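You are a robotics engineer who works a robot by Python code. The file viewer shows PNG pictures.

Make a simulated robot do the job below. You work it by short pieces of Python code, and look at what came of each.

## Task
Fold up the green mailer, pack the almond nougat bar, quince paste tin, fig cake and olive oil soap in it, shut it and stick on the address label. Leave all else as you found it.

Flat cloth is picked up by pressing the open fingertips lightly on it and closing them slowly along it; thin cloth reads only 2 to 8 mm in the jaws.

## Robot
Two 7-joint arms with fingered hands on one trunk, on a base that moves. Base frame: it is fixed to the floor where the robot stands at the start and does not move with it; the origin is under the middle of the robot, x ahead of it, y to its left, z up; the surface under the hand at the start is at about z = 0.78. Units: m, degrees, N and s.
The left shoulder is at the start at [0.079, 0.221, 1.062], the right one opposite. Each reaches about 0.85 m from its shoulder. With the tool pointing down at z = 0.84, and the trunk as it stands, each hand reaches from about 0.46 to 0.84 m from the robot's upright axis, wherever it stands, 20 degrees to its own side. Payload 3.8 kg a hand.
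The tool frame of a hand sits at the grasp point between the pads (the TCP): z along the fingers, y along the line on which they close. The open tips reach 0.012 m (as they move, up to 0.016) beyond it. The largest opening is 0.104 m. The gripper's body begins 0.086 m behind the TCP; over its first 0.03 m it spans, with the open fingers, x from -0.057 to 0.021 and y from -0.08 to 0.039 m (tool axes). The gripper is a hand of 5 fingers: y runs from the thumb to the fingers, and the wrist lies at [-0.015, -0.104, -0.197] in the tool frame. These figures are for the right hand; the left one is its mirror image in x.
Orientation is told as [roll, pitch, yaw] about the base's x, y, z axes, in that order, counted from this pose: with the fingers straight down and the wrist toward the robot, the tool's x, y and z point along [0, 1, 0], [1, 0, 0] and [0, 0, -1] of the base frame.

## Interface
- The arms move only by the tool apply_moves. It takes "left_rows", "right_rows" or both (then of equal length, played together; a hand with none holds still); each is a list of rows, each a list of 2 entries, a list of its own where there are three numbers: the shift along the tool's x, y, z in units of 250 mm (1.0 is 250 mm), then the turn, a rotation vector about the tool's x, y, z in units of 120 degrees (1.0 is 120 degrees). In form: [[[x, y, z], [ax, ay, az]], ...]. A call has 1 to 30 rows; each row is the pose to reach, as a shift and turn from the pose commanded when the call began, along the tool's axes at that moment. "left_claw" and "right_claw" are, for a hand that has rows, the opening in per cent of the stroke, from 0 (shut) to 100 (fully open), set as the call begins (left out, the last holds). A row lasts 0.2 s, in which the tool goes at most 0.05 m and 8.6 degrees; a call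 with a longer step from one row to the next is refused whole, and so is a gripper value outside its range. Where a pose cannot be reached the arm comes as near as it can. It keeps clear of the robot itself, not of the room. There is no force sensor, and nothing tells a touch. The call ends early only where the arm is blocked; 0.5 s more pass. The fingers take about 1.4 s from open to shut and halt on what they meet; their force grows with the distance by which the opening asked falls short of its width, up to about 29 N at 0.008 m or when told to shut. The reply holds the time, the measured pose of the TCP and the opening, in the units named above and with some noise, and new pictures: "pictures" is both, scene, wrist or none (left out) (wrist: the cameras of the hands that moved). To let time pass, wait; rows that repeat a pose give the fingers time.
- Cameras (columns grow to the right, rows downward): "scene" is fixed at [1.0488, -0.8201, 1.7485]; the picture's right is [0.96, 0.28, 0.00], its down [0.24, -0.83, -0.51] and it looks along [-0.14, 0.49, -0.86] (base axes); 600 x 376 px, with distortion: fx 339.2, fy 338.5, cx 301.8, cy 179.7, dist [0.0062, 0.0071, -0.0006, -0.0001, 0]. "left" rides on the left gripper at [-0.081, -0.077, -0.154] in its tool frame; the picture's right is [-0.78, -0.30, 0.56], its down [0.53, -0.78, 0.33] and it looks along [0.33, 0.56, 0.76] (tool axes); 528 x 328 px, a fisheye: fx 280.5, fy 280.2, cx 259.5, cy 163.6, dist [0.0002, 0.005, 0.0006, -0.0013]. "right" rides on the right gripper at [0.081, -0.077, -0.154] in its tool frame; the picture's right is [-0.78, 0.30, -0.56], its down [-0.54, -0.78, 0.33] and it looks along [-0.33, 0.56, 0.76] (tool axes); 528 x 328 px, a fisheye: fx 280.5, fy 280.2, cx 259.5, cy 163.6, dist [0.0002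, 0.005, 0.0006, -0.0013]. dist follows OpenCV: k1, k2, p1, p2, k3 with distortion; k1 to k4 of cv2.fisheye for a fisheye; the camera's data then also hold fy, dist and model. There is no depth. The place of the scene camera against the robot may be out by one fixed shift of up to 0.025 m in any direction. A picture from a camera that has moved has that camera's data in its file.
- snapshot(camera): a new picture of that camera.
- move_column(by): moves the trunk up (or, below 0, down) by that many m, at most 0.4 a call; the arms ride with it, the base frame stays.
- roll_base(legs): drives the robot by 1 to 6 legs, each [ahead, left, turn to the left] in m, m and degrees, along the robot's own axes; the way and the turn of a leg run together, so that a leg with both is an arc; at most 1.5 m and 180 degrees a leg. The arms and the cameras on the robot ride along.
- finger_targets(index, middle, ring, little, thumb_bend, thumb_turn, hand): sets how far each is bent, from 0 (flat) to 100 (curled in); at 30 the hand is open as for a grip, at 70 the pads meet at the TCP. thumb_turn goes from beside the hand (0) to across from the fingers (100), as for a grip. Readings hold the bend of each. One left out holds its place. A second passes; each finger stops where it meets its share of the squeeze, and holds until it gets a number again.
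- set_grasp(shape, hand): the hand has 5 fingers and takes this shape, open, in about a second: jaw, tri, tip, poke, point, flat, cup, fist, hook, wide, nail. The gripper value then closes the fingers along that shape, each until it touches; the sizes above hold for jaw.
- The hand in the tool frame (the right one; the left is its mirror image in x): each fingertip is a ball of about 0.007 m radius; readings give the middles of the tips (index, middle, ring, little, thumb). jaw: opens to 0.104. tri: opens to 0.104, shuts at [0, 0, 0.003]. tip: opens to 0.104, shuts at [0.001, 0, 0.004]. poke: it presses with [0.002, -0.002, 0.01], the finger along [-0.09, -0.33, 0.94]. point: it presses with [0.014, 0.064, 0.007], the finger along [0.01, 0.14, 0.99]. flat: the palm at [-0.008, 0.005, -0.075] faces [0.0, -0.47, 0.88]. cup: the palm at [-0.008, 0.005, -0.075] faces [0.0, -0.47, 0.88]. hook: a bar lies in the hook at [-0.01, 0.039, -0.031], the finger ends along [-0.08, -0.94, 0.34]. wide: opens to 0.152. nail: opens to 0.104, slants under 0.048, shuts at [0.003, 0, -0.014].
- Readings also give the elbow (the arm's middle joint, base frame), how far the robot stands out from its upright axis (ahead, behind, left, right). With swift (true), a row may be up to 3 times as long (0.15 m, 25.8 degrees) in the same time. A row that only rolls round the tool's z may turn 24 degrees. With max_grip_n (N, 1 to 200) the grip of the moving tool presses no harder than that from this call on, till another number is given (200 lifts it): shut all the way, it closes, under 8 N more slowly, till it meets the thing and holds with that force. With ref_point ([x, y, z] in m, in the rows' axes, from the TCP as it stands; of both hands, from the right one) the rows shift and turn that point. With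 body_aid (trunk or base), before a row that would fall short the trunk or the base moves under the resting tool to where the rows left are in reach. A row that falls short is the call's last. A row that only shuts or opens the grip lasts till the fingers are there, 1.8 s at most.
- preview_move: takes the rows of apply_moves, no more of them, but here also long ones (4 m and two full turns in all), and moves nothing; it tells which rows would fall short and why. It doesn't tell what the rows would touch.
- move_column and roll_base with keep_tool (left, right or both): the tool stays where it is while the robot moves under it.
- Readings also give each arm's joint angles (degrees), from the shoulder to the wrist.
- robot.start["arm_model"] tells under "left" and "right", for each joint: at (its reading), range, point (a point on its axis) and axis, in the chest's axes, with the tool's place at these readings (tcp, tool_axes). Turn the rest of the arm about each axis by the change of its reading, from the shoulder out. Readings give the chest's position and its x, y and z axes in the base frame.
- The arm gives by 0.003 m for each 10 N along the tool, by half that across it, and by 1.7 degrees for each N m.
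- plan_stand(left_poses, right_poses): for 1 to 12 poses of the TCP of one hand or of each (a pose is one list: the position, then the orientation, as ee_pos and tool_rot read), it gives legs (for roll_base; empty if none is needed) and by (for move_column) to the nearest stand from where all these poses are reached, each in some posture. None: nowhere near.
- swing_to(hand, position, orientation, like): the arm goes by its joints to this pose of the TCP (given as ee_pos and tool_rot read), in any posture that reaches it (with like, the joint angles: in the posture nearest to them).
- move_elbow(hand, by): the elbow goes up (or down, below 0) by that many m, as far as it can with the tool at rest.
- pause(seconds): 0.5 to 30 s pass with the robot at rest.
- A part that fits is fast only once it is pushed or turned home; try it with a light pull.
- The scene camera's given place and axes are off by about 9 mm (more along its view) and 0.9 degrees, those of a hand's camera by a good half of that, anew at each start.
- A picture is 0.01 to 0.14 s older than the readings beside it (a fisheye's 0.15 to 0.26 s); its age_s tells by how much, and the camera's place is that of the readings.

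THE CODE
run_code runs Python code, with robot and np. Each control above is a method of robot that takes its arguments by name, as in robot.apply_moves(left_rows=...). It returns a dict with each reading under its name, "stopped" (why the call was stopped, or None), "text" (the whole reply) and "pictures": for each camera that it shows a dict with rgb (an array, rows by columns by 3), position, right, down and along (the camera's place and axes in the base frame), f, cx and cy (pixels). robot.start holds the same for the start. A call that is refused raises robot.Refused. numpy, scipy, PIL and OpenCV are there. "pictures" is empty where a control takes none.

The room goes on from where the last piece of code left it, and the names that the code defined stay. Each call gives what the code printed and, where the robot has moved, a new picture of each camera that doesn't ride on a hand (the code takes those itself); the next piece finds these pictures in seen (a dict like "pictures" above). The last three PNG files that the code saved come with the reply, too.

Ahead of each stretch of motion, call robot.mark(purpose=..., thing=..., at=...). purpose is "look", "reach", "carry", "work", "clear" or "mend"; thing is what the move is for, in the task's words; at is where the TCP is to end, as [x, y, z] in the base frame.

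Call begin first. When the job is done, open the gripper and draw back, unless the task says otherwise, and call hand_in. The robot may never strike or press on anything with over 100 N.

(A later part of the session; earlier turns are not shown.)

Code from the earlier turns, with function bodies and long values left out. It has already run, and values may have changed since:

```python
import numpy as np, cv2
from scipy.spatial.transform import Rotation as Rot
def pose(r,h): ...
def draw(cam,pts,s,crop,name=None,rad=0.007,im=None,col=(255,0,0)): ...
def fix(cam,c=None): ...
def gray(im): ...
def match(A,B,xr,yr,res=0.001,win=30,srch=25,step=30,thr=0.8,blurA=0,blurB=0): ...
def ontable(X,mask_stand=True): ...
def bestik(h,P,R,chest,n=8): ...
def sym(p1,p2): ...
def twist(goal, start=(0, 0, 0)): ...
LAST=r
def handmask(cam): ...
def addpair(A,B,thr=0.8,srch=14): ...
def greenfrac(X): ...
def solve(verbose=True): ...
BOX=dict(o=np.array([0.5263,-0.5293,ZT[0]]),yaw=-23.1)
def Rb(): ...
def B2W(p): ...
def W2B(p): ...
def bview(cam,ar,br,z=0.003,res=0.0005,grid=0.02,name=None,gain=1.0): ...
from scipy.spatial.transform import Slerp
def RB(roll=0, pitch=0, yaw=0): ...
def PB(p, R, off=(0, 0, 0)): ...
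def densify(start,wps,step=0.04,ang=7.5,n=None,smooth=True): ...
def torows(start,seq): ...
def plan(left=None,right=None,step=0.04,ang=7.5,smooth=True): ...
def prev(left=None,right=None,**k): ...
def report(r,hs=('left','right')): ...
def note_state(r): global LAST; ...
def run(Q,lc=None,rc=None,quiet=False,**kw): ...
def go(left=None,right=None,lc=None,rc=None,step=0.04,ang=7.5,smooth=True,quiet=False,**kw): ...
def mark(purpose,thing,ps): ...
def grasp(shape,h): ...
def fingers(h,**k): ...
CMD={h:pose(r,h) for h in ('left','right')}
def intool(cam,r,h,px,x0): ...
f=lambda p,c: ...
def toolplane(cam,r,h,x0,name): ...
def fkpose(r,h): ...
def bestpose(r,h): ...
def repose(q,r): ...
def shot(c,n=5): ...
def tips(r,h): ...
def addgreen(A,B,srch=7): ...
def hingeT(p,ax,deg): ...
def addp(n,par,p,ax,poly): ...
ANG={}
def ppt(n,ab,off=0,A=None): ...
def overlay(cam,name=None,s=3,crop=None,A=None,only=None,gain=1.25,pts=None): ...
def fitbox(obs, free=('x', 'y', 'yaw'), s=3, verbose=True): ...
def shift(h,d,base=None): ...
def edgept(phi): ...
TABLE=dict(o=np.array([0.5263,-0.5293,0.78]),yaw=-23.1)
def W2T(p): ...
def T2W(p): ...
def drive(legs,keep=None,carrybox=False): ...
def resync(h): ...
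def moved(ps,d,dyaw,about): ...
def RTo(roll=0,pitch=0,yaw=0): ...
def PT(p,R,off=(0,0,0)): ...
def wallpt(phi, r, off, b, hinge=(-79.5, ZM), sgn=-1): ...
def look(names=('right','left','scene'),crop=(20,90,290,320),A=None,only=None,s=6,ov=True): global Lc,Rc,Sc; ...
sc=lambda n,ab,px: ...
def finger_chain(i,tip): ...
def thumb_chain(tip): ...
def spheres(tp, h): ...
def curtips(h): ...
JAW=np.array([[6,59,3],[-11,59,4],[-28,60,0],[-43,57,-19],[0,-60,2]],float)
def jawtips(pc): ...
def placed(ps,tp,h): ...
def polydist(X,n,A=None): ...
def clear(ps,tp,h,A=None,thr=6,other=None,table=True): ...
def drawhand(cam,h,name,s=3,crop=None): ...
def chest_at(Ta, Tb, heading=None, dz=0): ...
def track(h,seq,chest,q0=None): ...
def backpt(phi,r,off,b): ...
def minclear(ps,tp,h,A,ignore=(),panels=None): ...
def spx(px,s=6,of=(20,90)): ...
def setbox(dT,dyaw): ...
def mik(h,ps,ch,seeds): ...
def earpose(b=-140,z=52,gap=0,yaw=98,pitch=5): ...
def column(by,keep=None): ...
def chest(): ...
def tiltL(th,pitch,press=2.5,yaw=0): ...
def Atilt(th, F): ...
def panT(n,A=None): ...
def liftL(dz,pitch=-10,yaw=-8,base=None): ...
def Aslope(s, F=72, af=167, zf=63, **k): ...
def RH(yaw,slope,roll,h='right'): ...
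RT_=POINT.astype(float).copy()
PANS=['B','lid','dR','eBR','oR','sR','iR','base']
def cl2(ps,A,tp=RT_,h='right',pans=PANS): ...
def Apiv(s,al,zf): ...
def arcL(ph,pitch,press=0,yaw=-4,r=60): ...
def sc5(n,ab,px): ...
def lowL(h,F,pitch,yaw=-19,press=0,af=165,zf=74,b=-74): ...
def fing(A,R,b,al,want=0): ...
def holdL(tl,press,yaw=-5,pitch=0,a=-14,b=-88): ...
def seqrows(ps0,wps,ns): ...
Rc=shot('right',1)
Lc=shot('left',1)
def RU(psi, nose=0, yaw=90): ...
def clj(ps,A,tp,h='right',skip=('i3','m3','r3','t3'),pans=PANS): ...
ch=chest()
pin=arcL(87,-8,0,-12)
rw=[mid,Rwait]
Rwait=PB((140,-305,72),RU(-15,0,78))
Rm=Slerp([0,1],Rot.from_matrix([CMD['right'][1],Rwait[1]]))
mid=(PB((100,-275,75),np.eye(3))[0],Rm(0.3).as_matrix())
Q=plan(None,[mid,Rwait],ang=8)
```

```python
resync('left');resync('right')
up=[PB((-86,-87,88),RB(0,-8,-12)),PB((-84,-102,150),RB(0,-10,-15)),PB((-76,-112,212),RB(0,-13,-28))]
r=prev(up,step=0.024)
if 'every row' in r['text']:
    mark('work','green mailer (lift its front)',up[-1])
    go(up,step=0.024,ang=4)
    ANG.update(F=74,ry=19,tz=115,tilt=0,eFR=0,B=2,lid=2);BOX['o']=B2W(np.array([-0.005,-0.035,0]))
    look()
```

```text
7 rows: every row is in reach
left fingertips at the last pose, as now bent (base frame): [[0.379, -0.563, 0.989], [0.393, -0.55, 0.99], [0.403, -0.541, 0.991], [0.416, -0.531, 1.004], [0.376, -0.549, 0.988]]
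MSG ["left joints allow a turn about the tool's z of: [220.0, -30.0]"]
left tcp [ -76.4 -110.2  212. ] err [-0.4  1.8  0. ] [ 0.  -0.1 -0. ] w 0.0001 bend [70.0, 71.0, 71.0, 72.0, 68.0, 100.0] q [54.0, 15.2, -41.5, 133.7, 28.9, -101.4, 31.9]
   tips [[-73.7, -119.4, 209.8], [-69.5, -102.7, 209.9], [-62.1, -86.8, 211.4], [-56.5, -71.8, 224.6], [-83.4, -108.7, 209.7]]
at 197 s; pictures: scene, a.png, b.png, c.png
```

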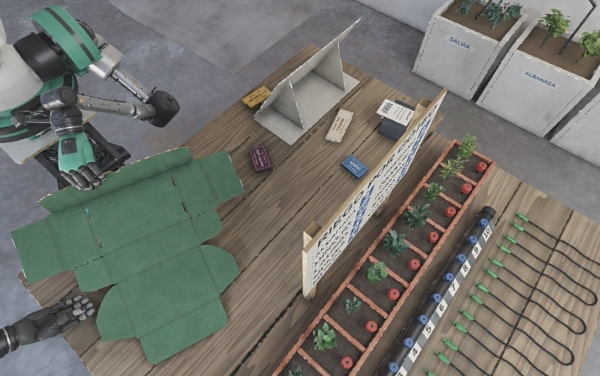

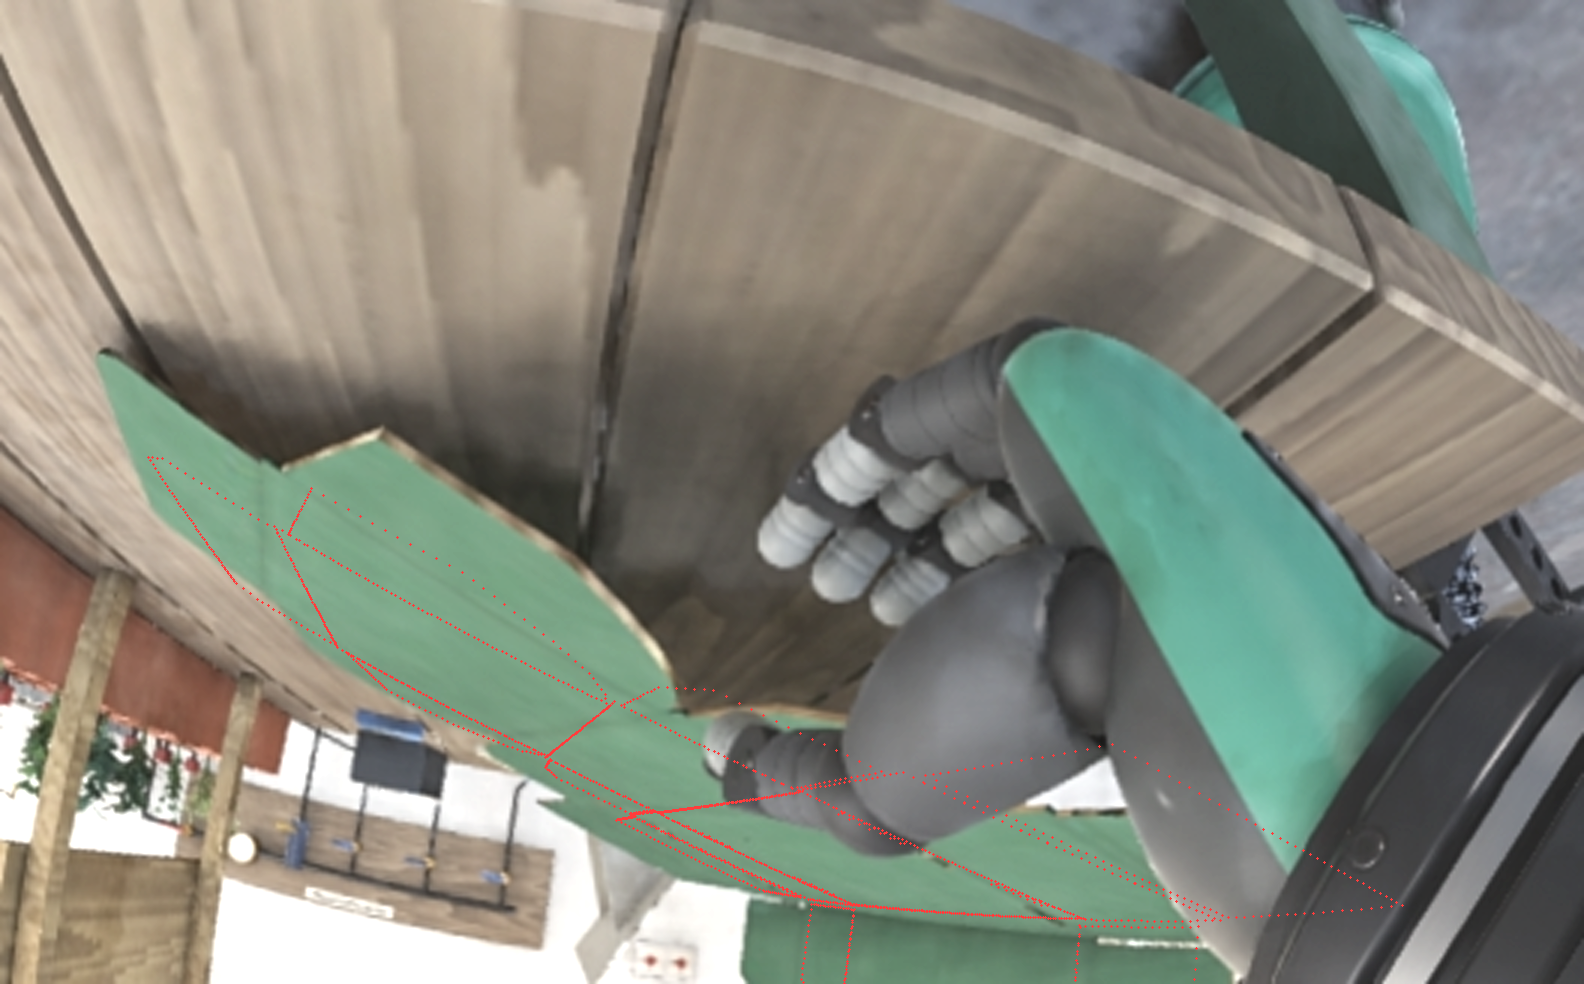

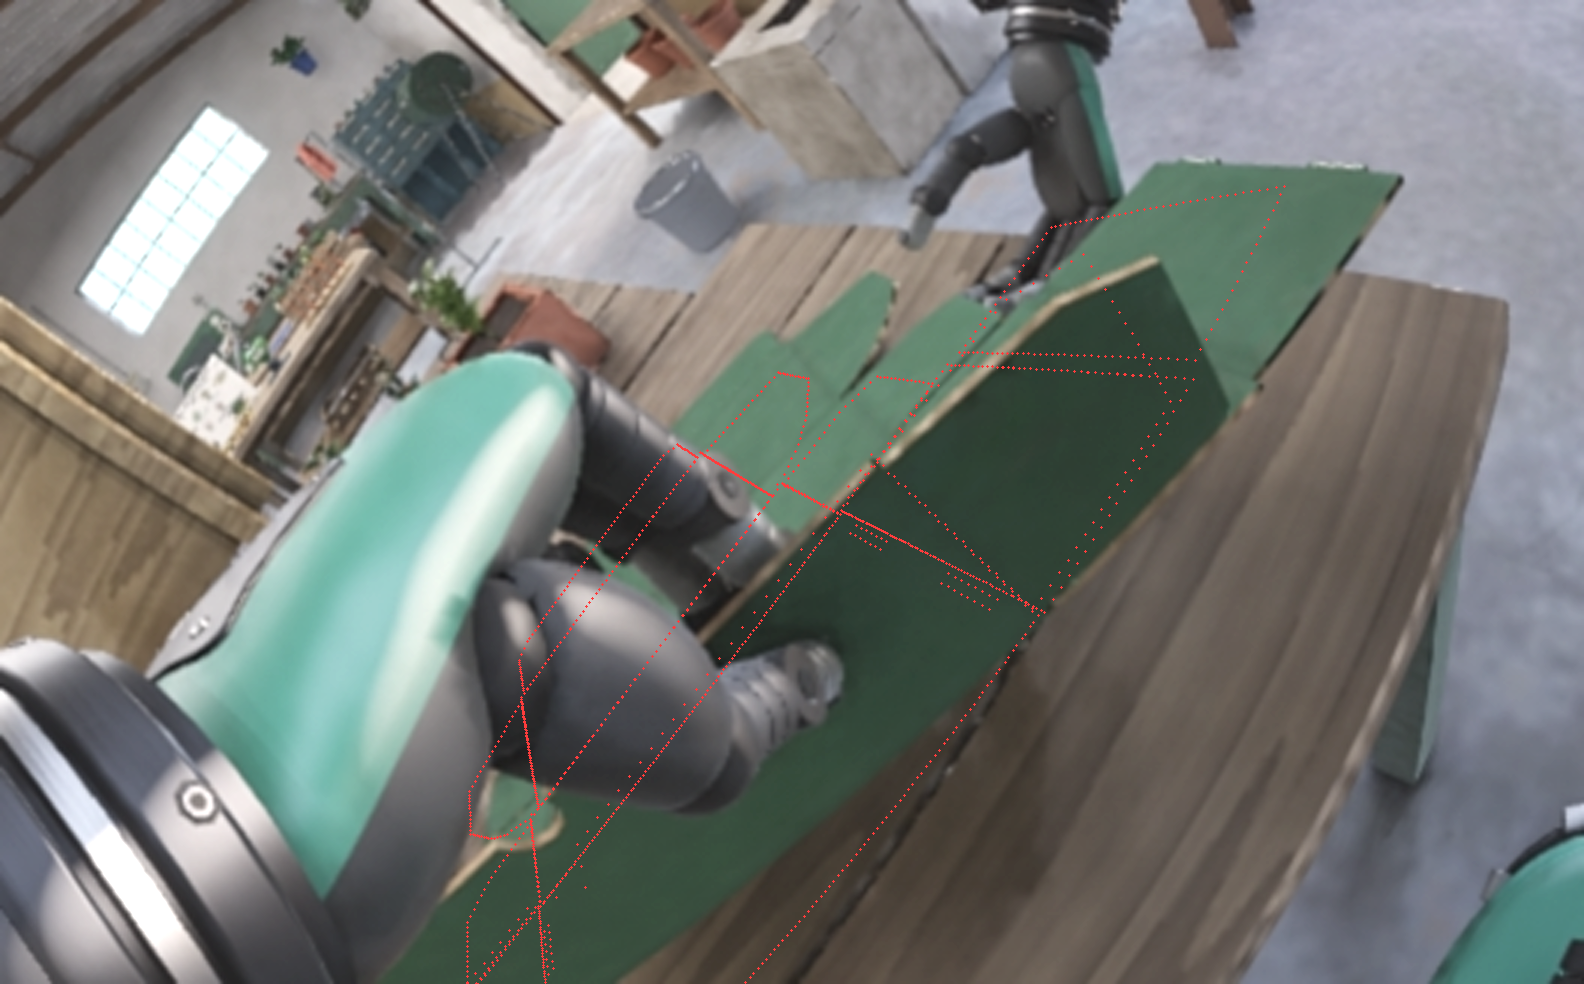

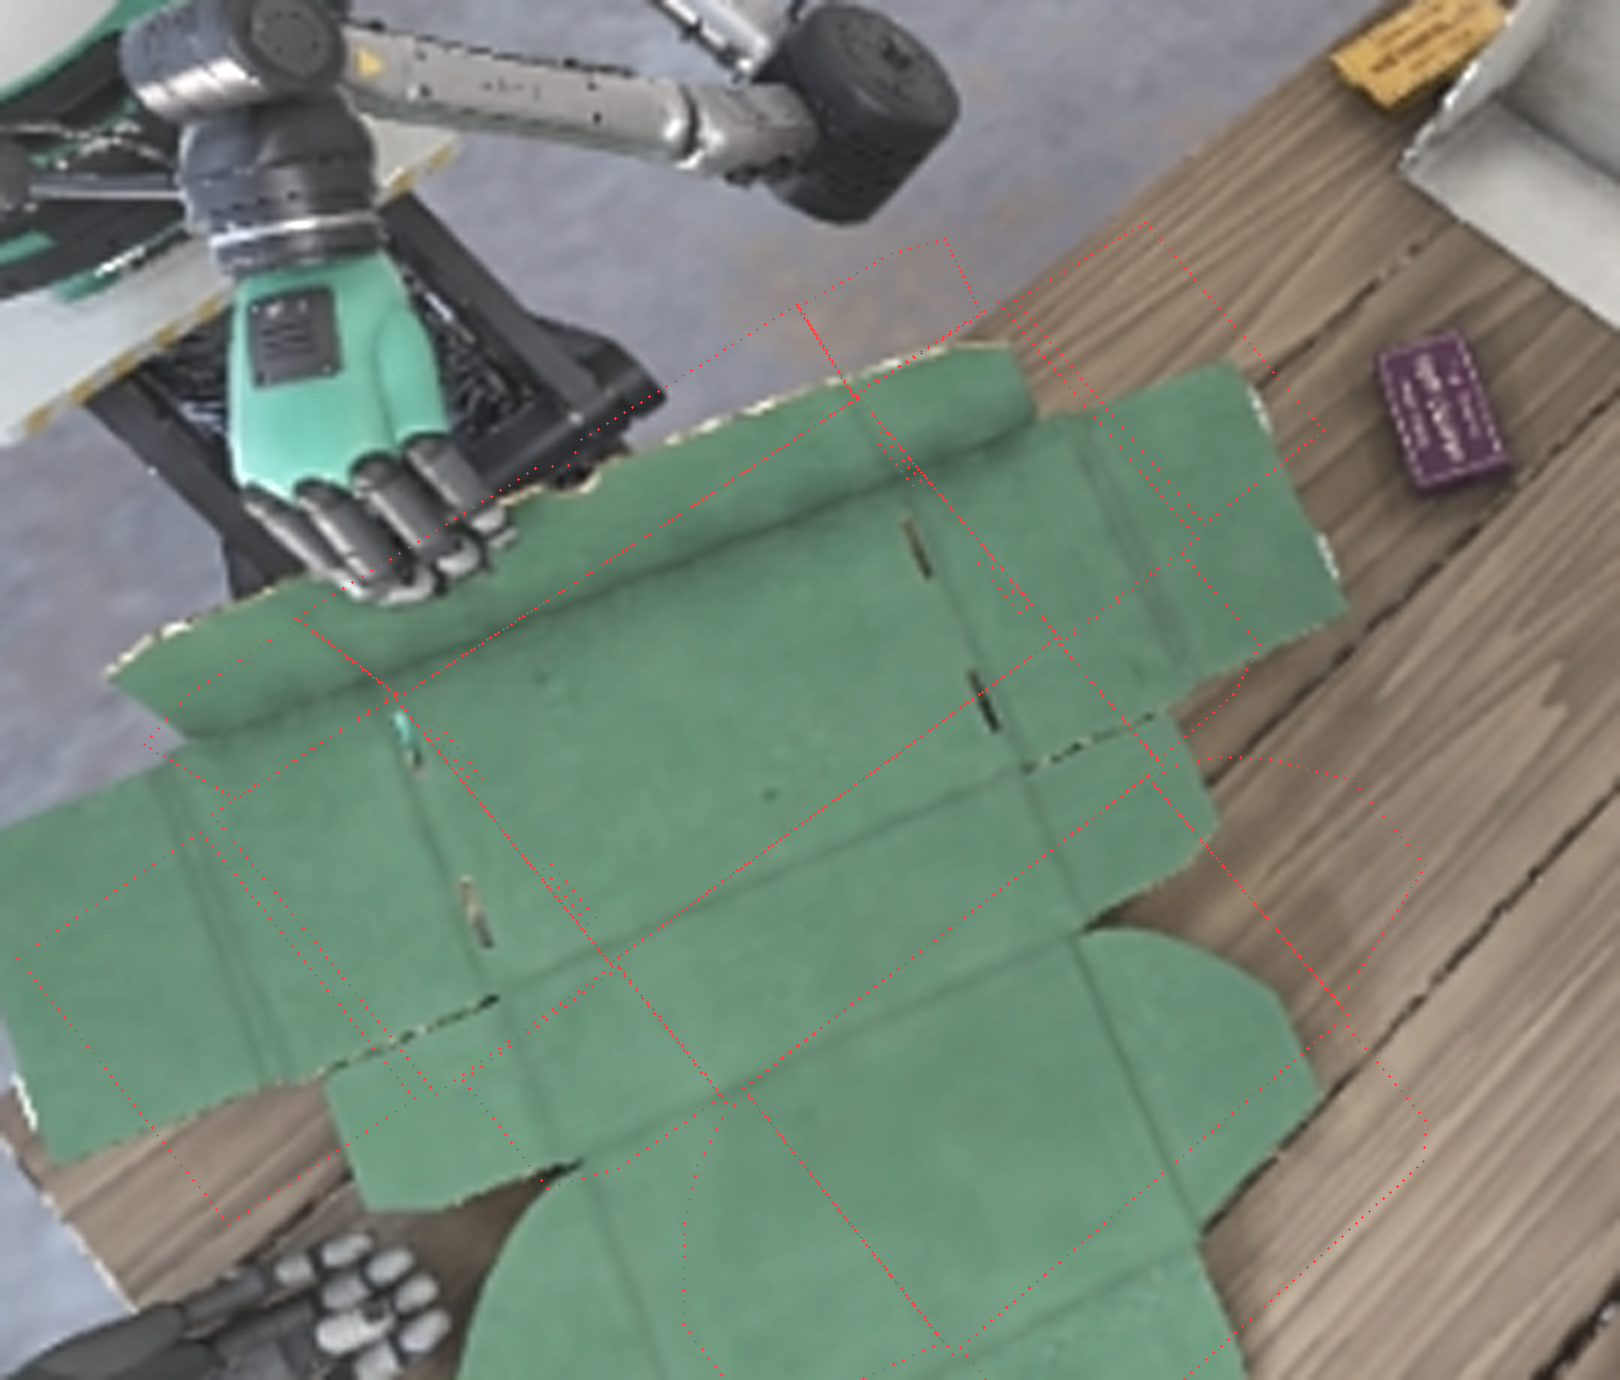

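```python
BOX['yaw']-=14
obs=[sc('iR',(74,-295),(58,1167)),sc('iL',(-74,295),(1233,361)),sc('iL',(74,295),(1352,606)),sc('dL',(286,187),(1319,1091)),sc('eBR',(145,-196),(375,1212)),sc('eBL',(145,196),(1218,829)),sc('eFL',(-146,196),(1009,346)),sc('eFR',(-146,-196),(106,674)),sc('lid',(163,-112),(584,1163)),sc('lid',(163,112),(1076,933)),sc('lid',(317,112),(1199,1238)),
(Rc,'dR',(286,-187),(381,434)),(Rc,'lid',(163,-112),(682,712)),(Rc,'lid',(317,-112),(277,468)),
(Lc,'iR',(-74,-295),(1403,175)),(Lc,'iR',(74,-295),(1157,162)),(Lc,'dR',(286,-187),(876,270)),(Lc,'eFR',(-146,-196),(1154,259)),(Lc,'eFR',(-160.5,-120.5),(883,464))]
fitbox(obs,free=('x','y','yaw','rx','ry','tz','F','B','lid','eFR'))
print(W2T(BOX['o']),BOX['yaw']-TABLE['yaw']);resync('right');resync('left');report(LAST)
for n,ab in (('lid',(205,-121)),('lid',(176,104)),('tuck',(394,-95)),('base',(-79.5,-80))):print(n,ab,ppt(n,ab).round(0))
overlay(Rc,'a.png');ch=chest()
RT_=curtips('right')
pz=ppt('lid',(205,-120));
rw=[PB(pz+(0,-85,6),RU(-15,0,90),(0,0,3.5)),PB(pz+(0,0,3),RU(-15,0,90),(0,0,3.5))]
print([clj(p,ANG,RT_,skip=()) for p in plan(None,rw,step=0.015)['right']]);print(track('right',rw,ch))
```

```text
{'x': 483.3, 'y': -554.1, 'yaw': -44.5, 'rx': -3.4, 'ry': 17.8, 'tz': 116.5, 'F': 74.0, 'B': 0.9, 'lid': 3.9, 'eFR': -1.5} res px [0.3, 1.5, -0.1, -0.1, 0.2, 0.8, 2.6, 0.0, -0.3, 0.5, 1.8, -1.7, 1.1, -0.1, 0.1, 1.2, 1.2, -0.8, 0.5, -0.6, 2.1, -1.2, 0.8, 0.1, -0.1, -0.2, -7.9, -1.7, 2.4, 0.1, 1.2, -1.0, -1.6, -2.8, 1.0, -2.1, -0.8, 0.7]
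[-29.78294209 -39.66828904   0.        ] -21.443279598712245
left tcp [-74.1 -71.5 212. ] err [-0.4 -0.1 -0.2] [0. 0. 0.] w 0.0001 bend [70.0, 71.0, 71.0, 72.0, 68.0, 100.0] q [54.0, 15.2, -41.5, 133.7, 28.9, -101.4, 31.9]
   tips [[-69.1, -79.6, 209.8], [-69.4, -62.4, 209.9], [-66.4, -45.2, 211.4], [-64.9, -29.2, 224.6], [-81.2, -71.8, 209.7]]
right tcp [ 185.6 -201.2   73.5] err [ 0.1 -0.7  0. ] [-0.  0.  0.] w 0.0371 bend [56.0, 56.0, 56.0, 56.0, 56.0, 100.0] q [55.2, 41.7, -29.7, 57.9, 103.8, -87.2, 112.9]
   tips [[184.9, -196.4, 48.1], [167.5, -197.6, 50.8], [153.3, -202.6, 55.4], [137.1, -214.7, 57.7], [192.9, -196.8, 98.3]]
lid (205, -121) [ 199. -120.   67.]
lid (176, 104) [167. 104.  61.]
tuck (394, -95) [383. -93.  23.]
base (-79.5, -80) [-74. -80. 147.]
[((26, 'i3-dR'), (18, 'm1')), ((26, 'i3-dR'), (17, 'm1')), ((22, 'i3-dR'), (17, 'm1')), ((18, 'i3-dR'), (16, 'm1')), ((15, 'i3-dR'), (16, 'm1')), ((14, 'i3-dR'), (15, 'm1')), ((5, 'l1-eBR'), (15, 'm1'))]
[(0, 0, [56, 42, -29, 56, 103, -86, 114]), (0, 0, [60, 33, -33, 55, 99, -80, 118])]
at 197 s; pictures: a.png
```

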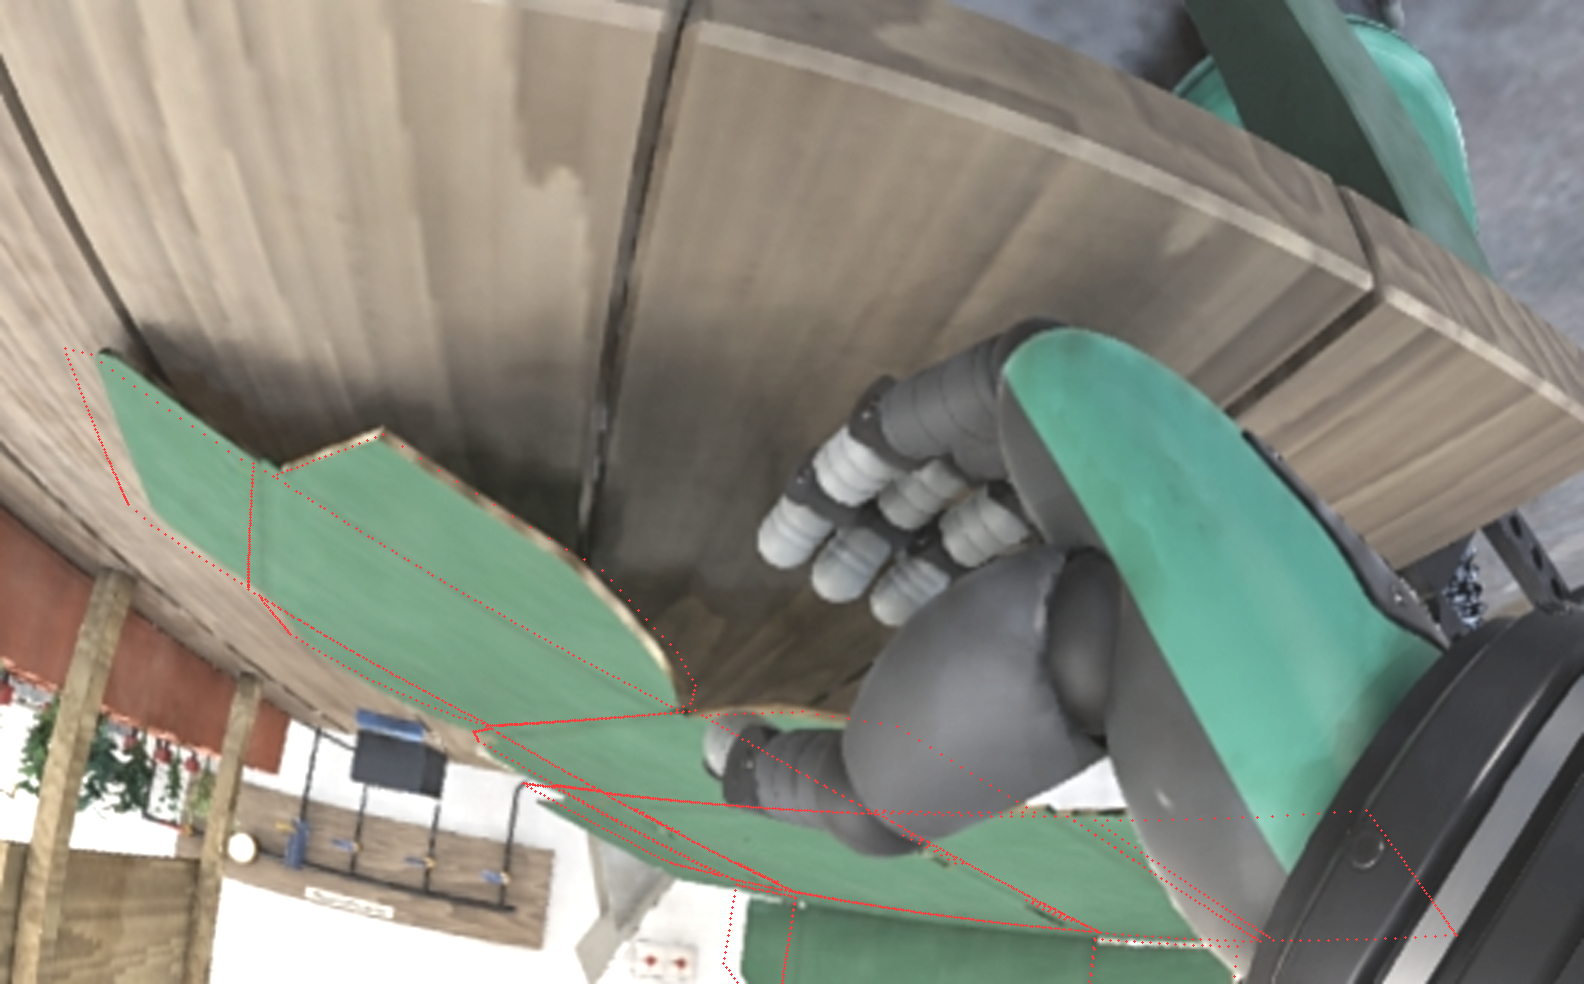

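```python
g=PB(pz+(0,0,-1),RU(-15,0,90),(0,0,3.5))
mark('reach','green mailer (lid edge)',g)
go(None,[PB(pz+(-2,-45,2),RU(-15,0,90),(0,0,3.5)),g],step=0.025)
go(None,[g],rc=0)
look()
```

```text
MSG ["right joints allow a turn about the tool's z of: [20.0, -160.0]"]
right tcp [ 197.5 -123.4   64. ] err [-1.8 -0.6 -2. ] [ 0.1 -0.  -0.2] w 0.0371 bend [56.0, 56.0, 56.0, 56.0, 56.0, 100.0] q [58.7, 33.0, -32.6, 55.2, 98.5, -79.9, 118.3]
   tips [[197.0, -118.2, 39.0], [179.6, -118.4, 41.7], [165.1, -122.5, 46.3], [148.2, -133.7, 48.7], [205.0, -119.1, 89.1]]
MSG ["right joints allow a turn about the tool's z of: [20.0, -160.0]"]
right tcp [ 197.6 -123.3   64.1] err [-1.6 -0.4 -1.9] [ 0.1 -0.1 -0.2] w 0.0 bend [71.0, 70.0, 71.0, 71.0, 70.0, 100.0] q [58.7, 33.1, -32.5, 55.2, 98.5, -79.8, 118.2]
   tips [[202.9, -119.0, 58.7], [186.7, -118.5, 62.6], [169.9, -122.3, 67.9], [156.1, -134.3, 72.4], [200.4, -120.2, 72.2]]
at 200 s; pictures: scene, a.png, b.png, c.png
```

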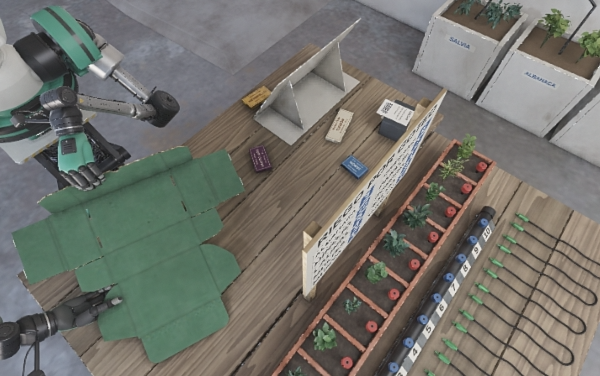

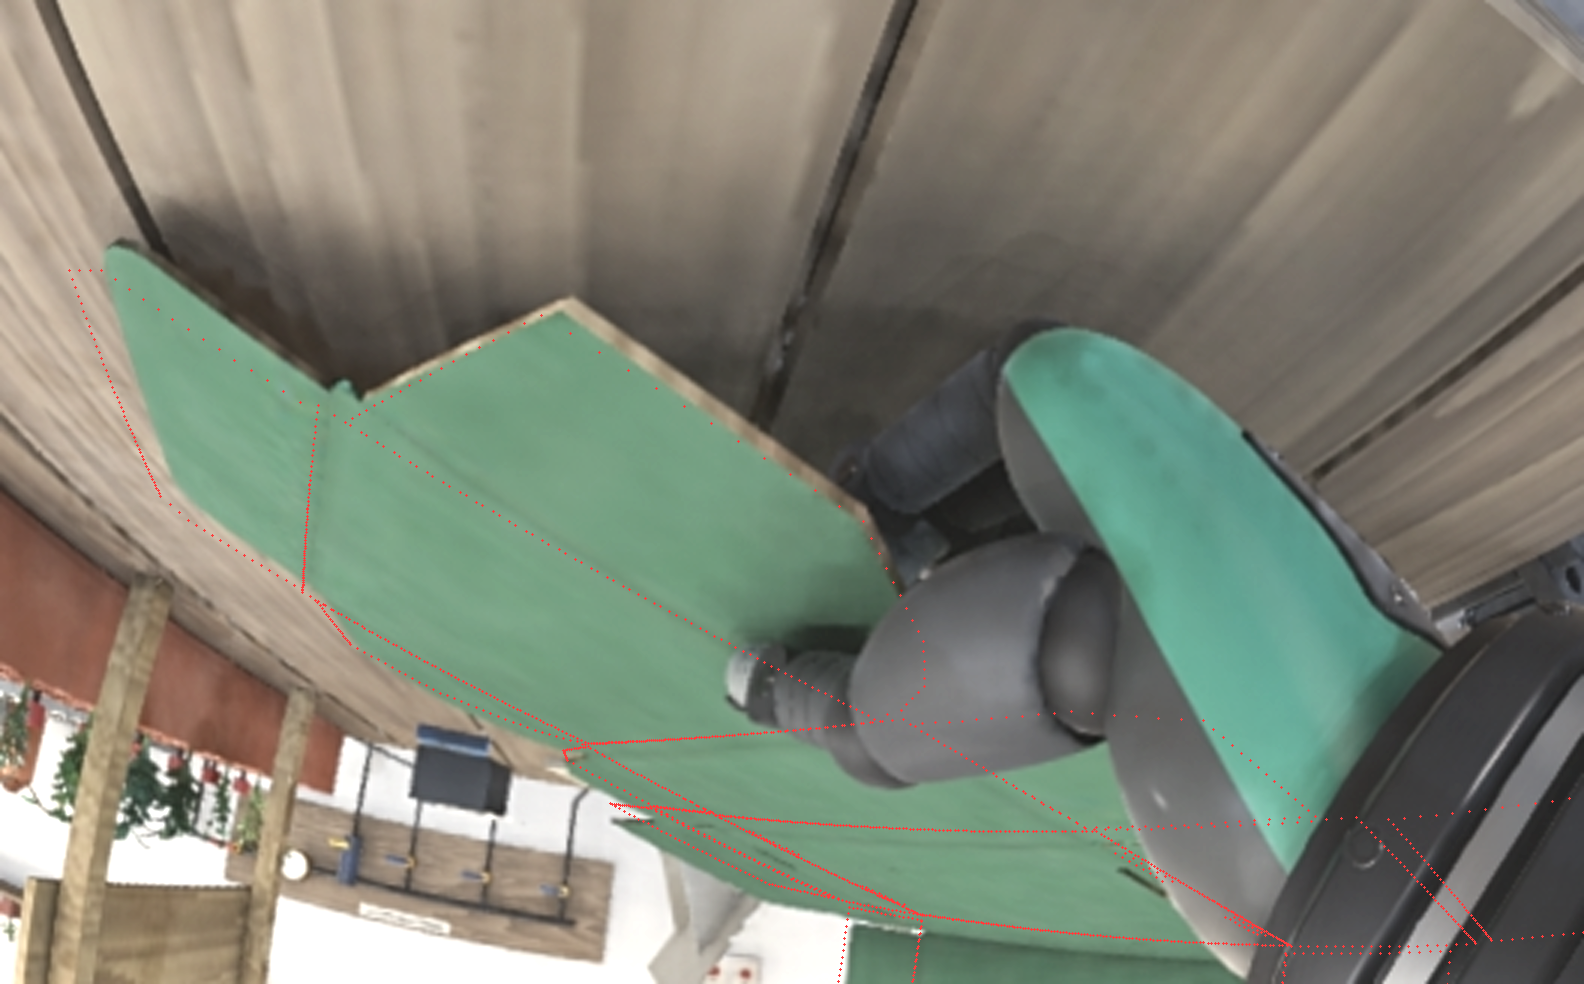

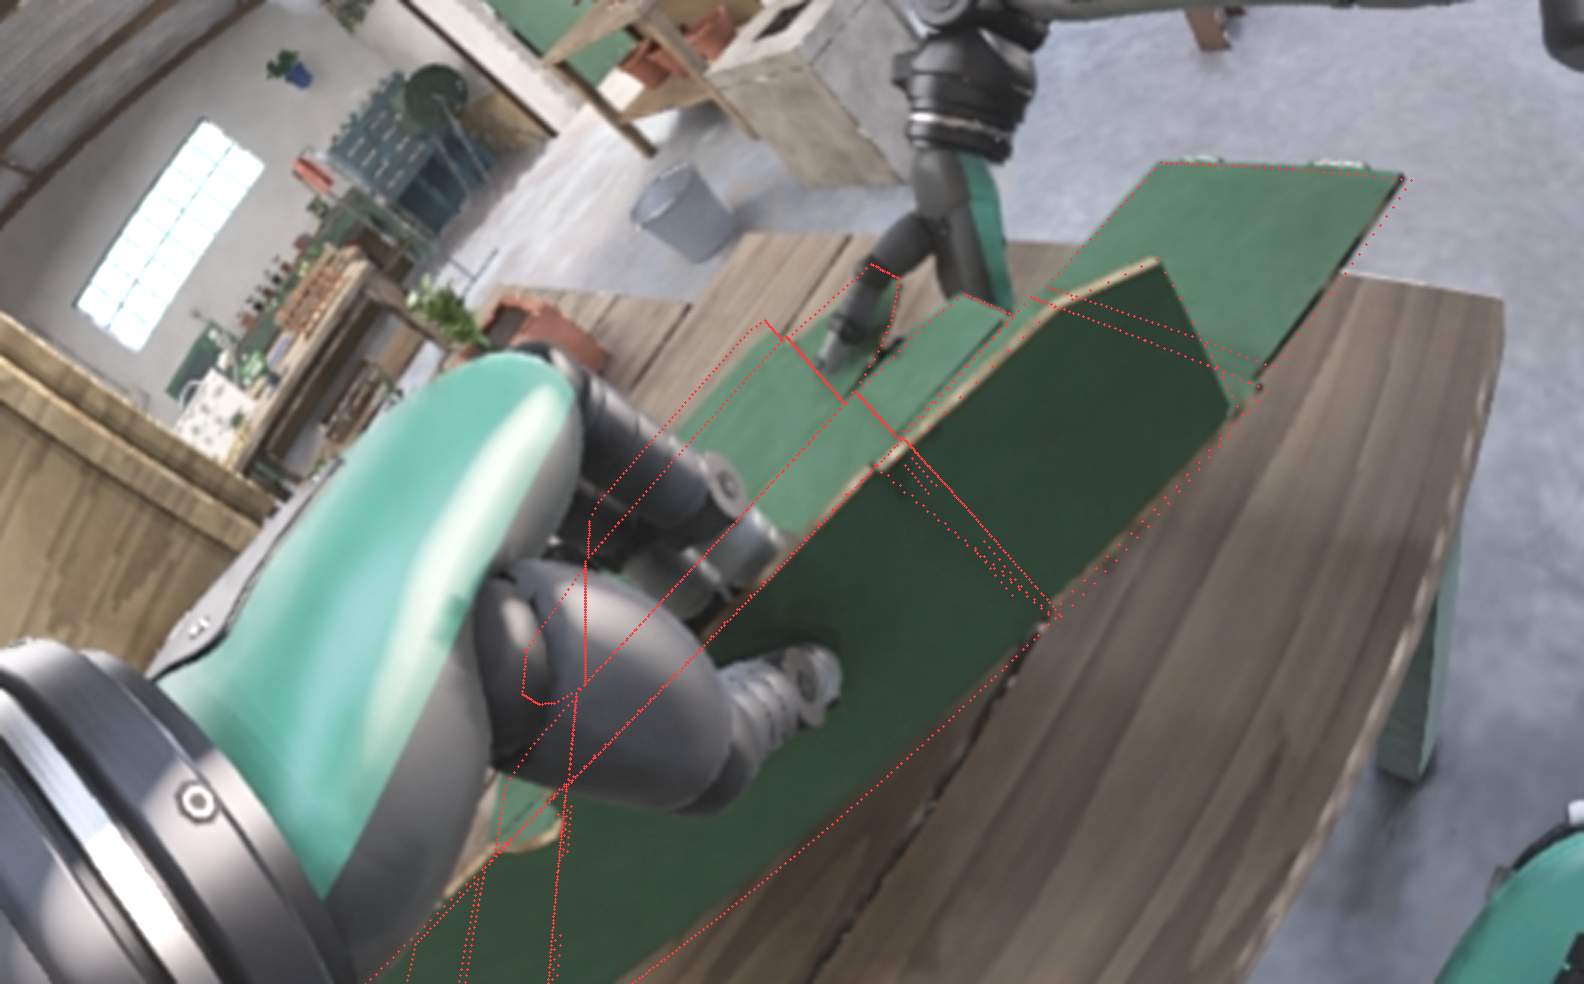

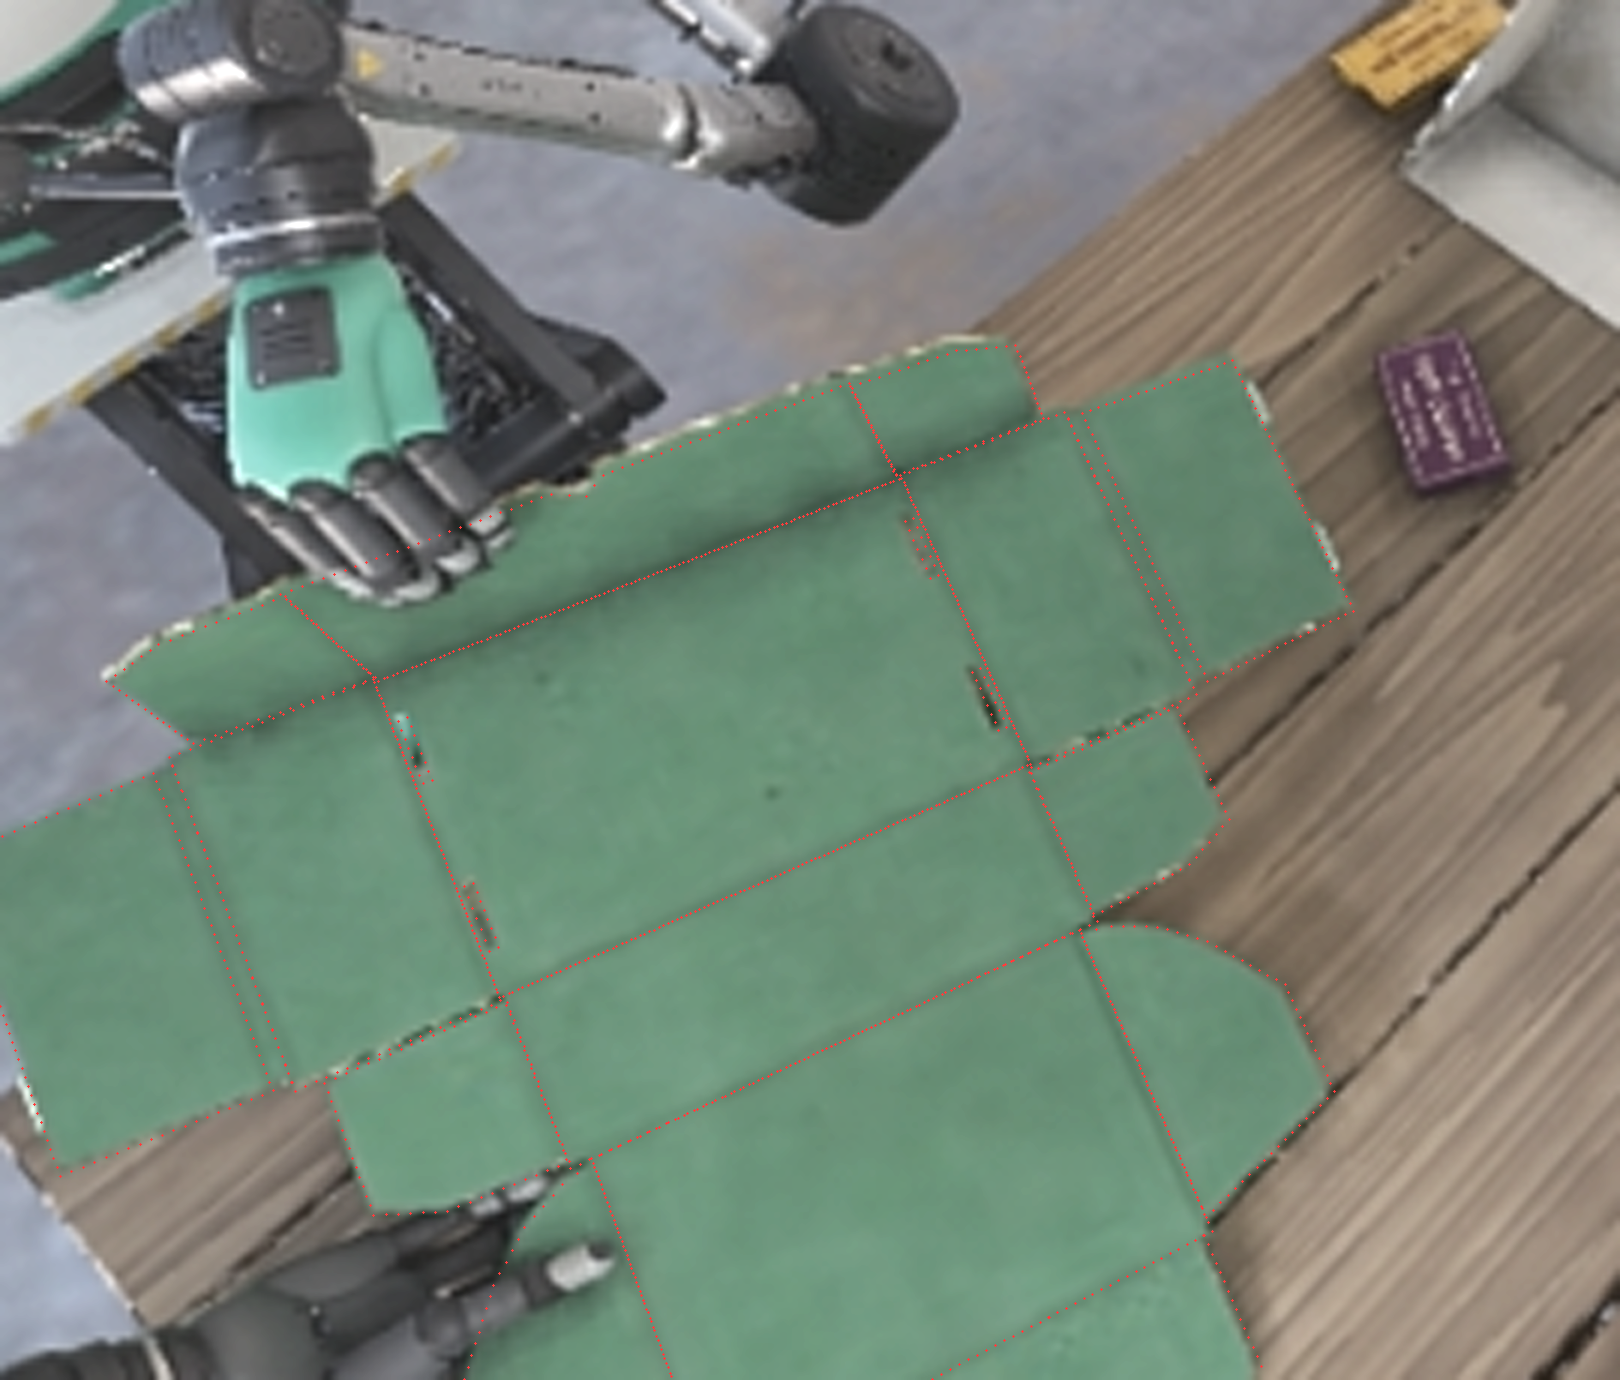

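```python
resync('right');resync('left')
oA=BOX['o'].copy();yA=BOX['yaw'];oB=T2W((-58,-38,0));yB=TABLE['yaw']-13
LW=[];RW=[]
for t in (0.25,0.5,0.75,1):
    BOX['o']=oA+(oB-oA)*t;BOX['yaw']=yA+(yB-yA)*t
    s=np.radians(16.8+(-12.8-16.8)*t);h=65+284.5*np.sin(s);a=199.5-284.5*np.cos(s);ab=np.radians(76+11*t)+s;r_=63.5-(2 if t==1 else 0)
    LW.append(PB((a-r_*np.cos(ab),-71.5,h+r_*np.sin(ab)+1),RB(0,-13,-12.7)))
    RW.append(PB((199.5,-119.5,65),RU(-15+27*t,0,90),(0,0,3.5)))
    print(W2T(LW[-1][0]).round(0),track('left',LW,ch)[-1],track('right',RW,ch)[-1])
r=prev(LW,RW,step=0.024)
if 'every row' in r['text']:
    mark('carry','green mailer (front down)',LW[-1])
    go(LW,RW,step=0.024)
    ANG.update(rx=0,ry=0,tz=0,tilt=12.8,B=0,lid=0,F=87);BOX['o']=B2W(np.array([0.0015,0,0]))
    look()
```

```text
[-139.  -79.  176.] (0, 0, [49, 18, -46, 137, 23, -99, 35]) (0, 0, [58, 33, -33, 58, 97, -77, 113])
[-153.  -80.  139.] (0, 0, [43, 21, -51, 139, 15, -96, 38]) (0, 0, [56, 34, -32, 61, 96, -74, 108])
[-162.  -82.  102.] (0, 0, [39, 24, -56, 139, 8, -91, 41]) (0, 0, [55, 34, -32, 63, 95, -71, 103])
[-166.  -86.   62.] (0, 0, [35, 25, -60, 137, 1, -87, 45]) (0, 0, [53, 34, -32, 66, 94, -68, 98])
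7 rows: every row is in reach
left fingertips at the last pose, as now bent (base frame): [[0.338, -0.553, 0.839], [0.349, -0.539, 0.839], [0.359, -0.525, 0.841], [0.371, -0.515, 0.853], [0.334, -0.54, 0.838]]
right fingertips at the last pose, as now bent (base frame): [[0.556, -0.763, 0.841], [0.542, -0.751, 0.837], [0.526, -0.744, 0.834], [0.508, -0.746, 0.832], [0.549, -0.757, 0.851]]
MSG ["left joints allow a turn about the tool's z of: [250.0, -60.0]", "right joints allow a turn about the tool's z of: [30.0, -120.0]"]
left tcp [-95.3 -73.5  60.8] err [-0.7 -2.  -1.3] [0.1 0.2 0.1] w 0.0001 bend [71.0, 72.0, 72.0, 72.0, 67.0, 100.0] q [35.1, 25.3, -60.7, 136.5, 0.7, -86.9, 45.1]
   tips [[-92.5, -79.1, 59.5], [-91.3, -61.6, 59.8], [-91.3, -45.3, 62.2], [-86.4, -30.2, 73.9], [-104.0, -71.0, 58.0]]
right tcp [ 200.2 -122.6   65.4] err [0.7 0.4 0.4] [-0.2 -0.2 -0. ] w 0.0 bend [71.0, 70.0, 71.0, 72.0, 70.0, 100.0] q [53.9, 34.9, -33.3, 65.1, 94.6, -67.2, 97.7]
   tips [[206.5, -119.3, 61.1], [188.6, -118.5, 58.2], [174.5, -122.3, 55.3], [160.6, -134.5, 55.1], [199.9, -120.2, 71.6]]
at 202 s; pictures: scene, a.png, b.png, c.png
```

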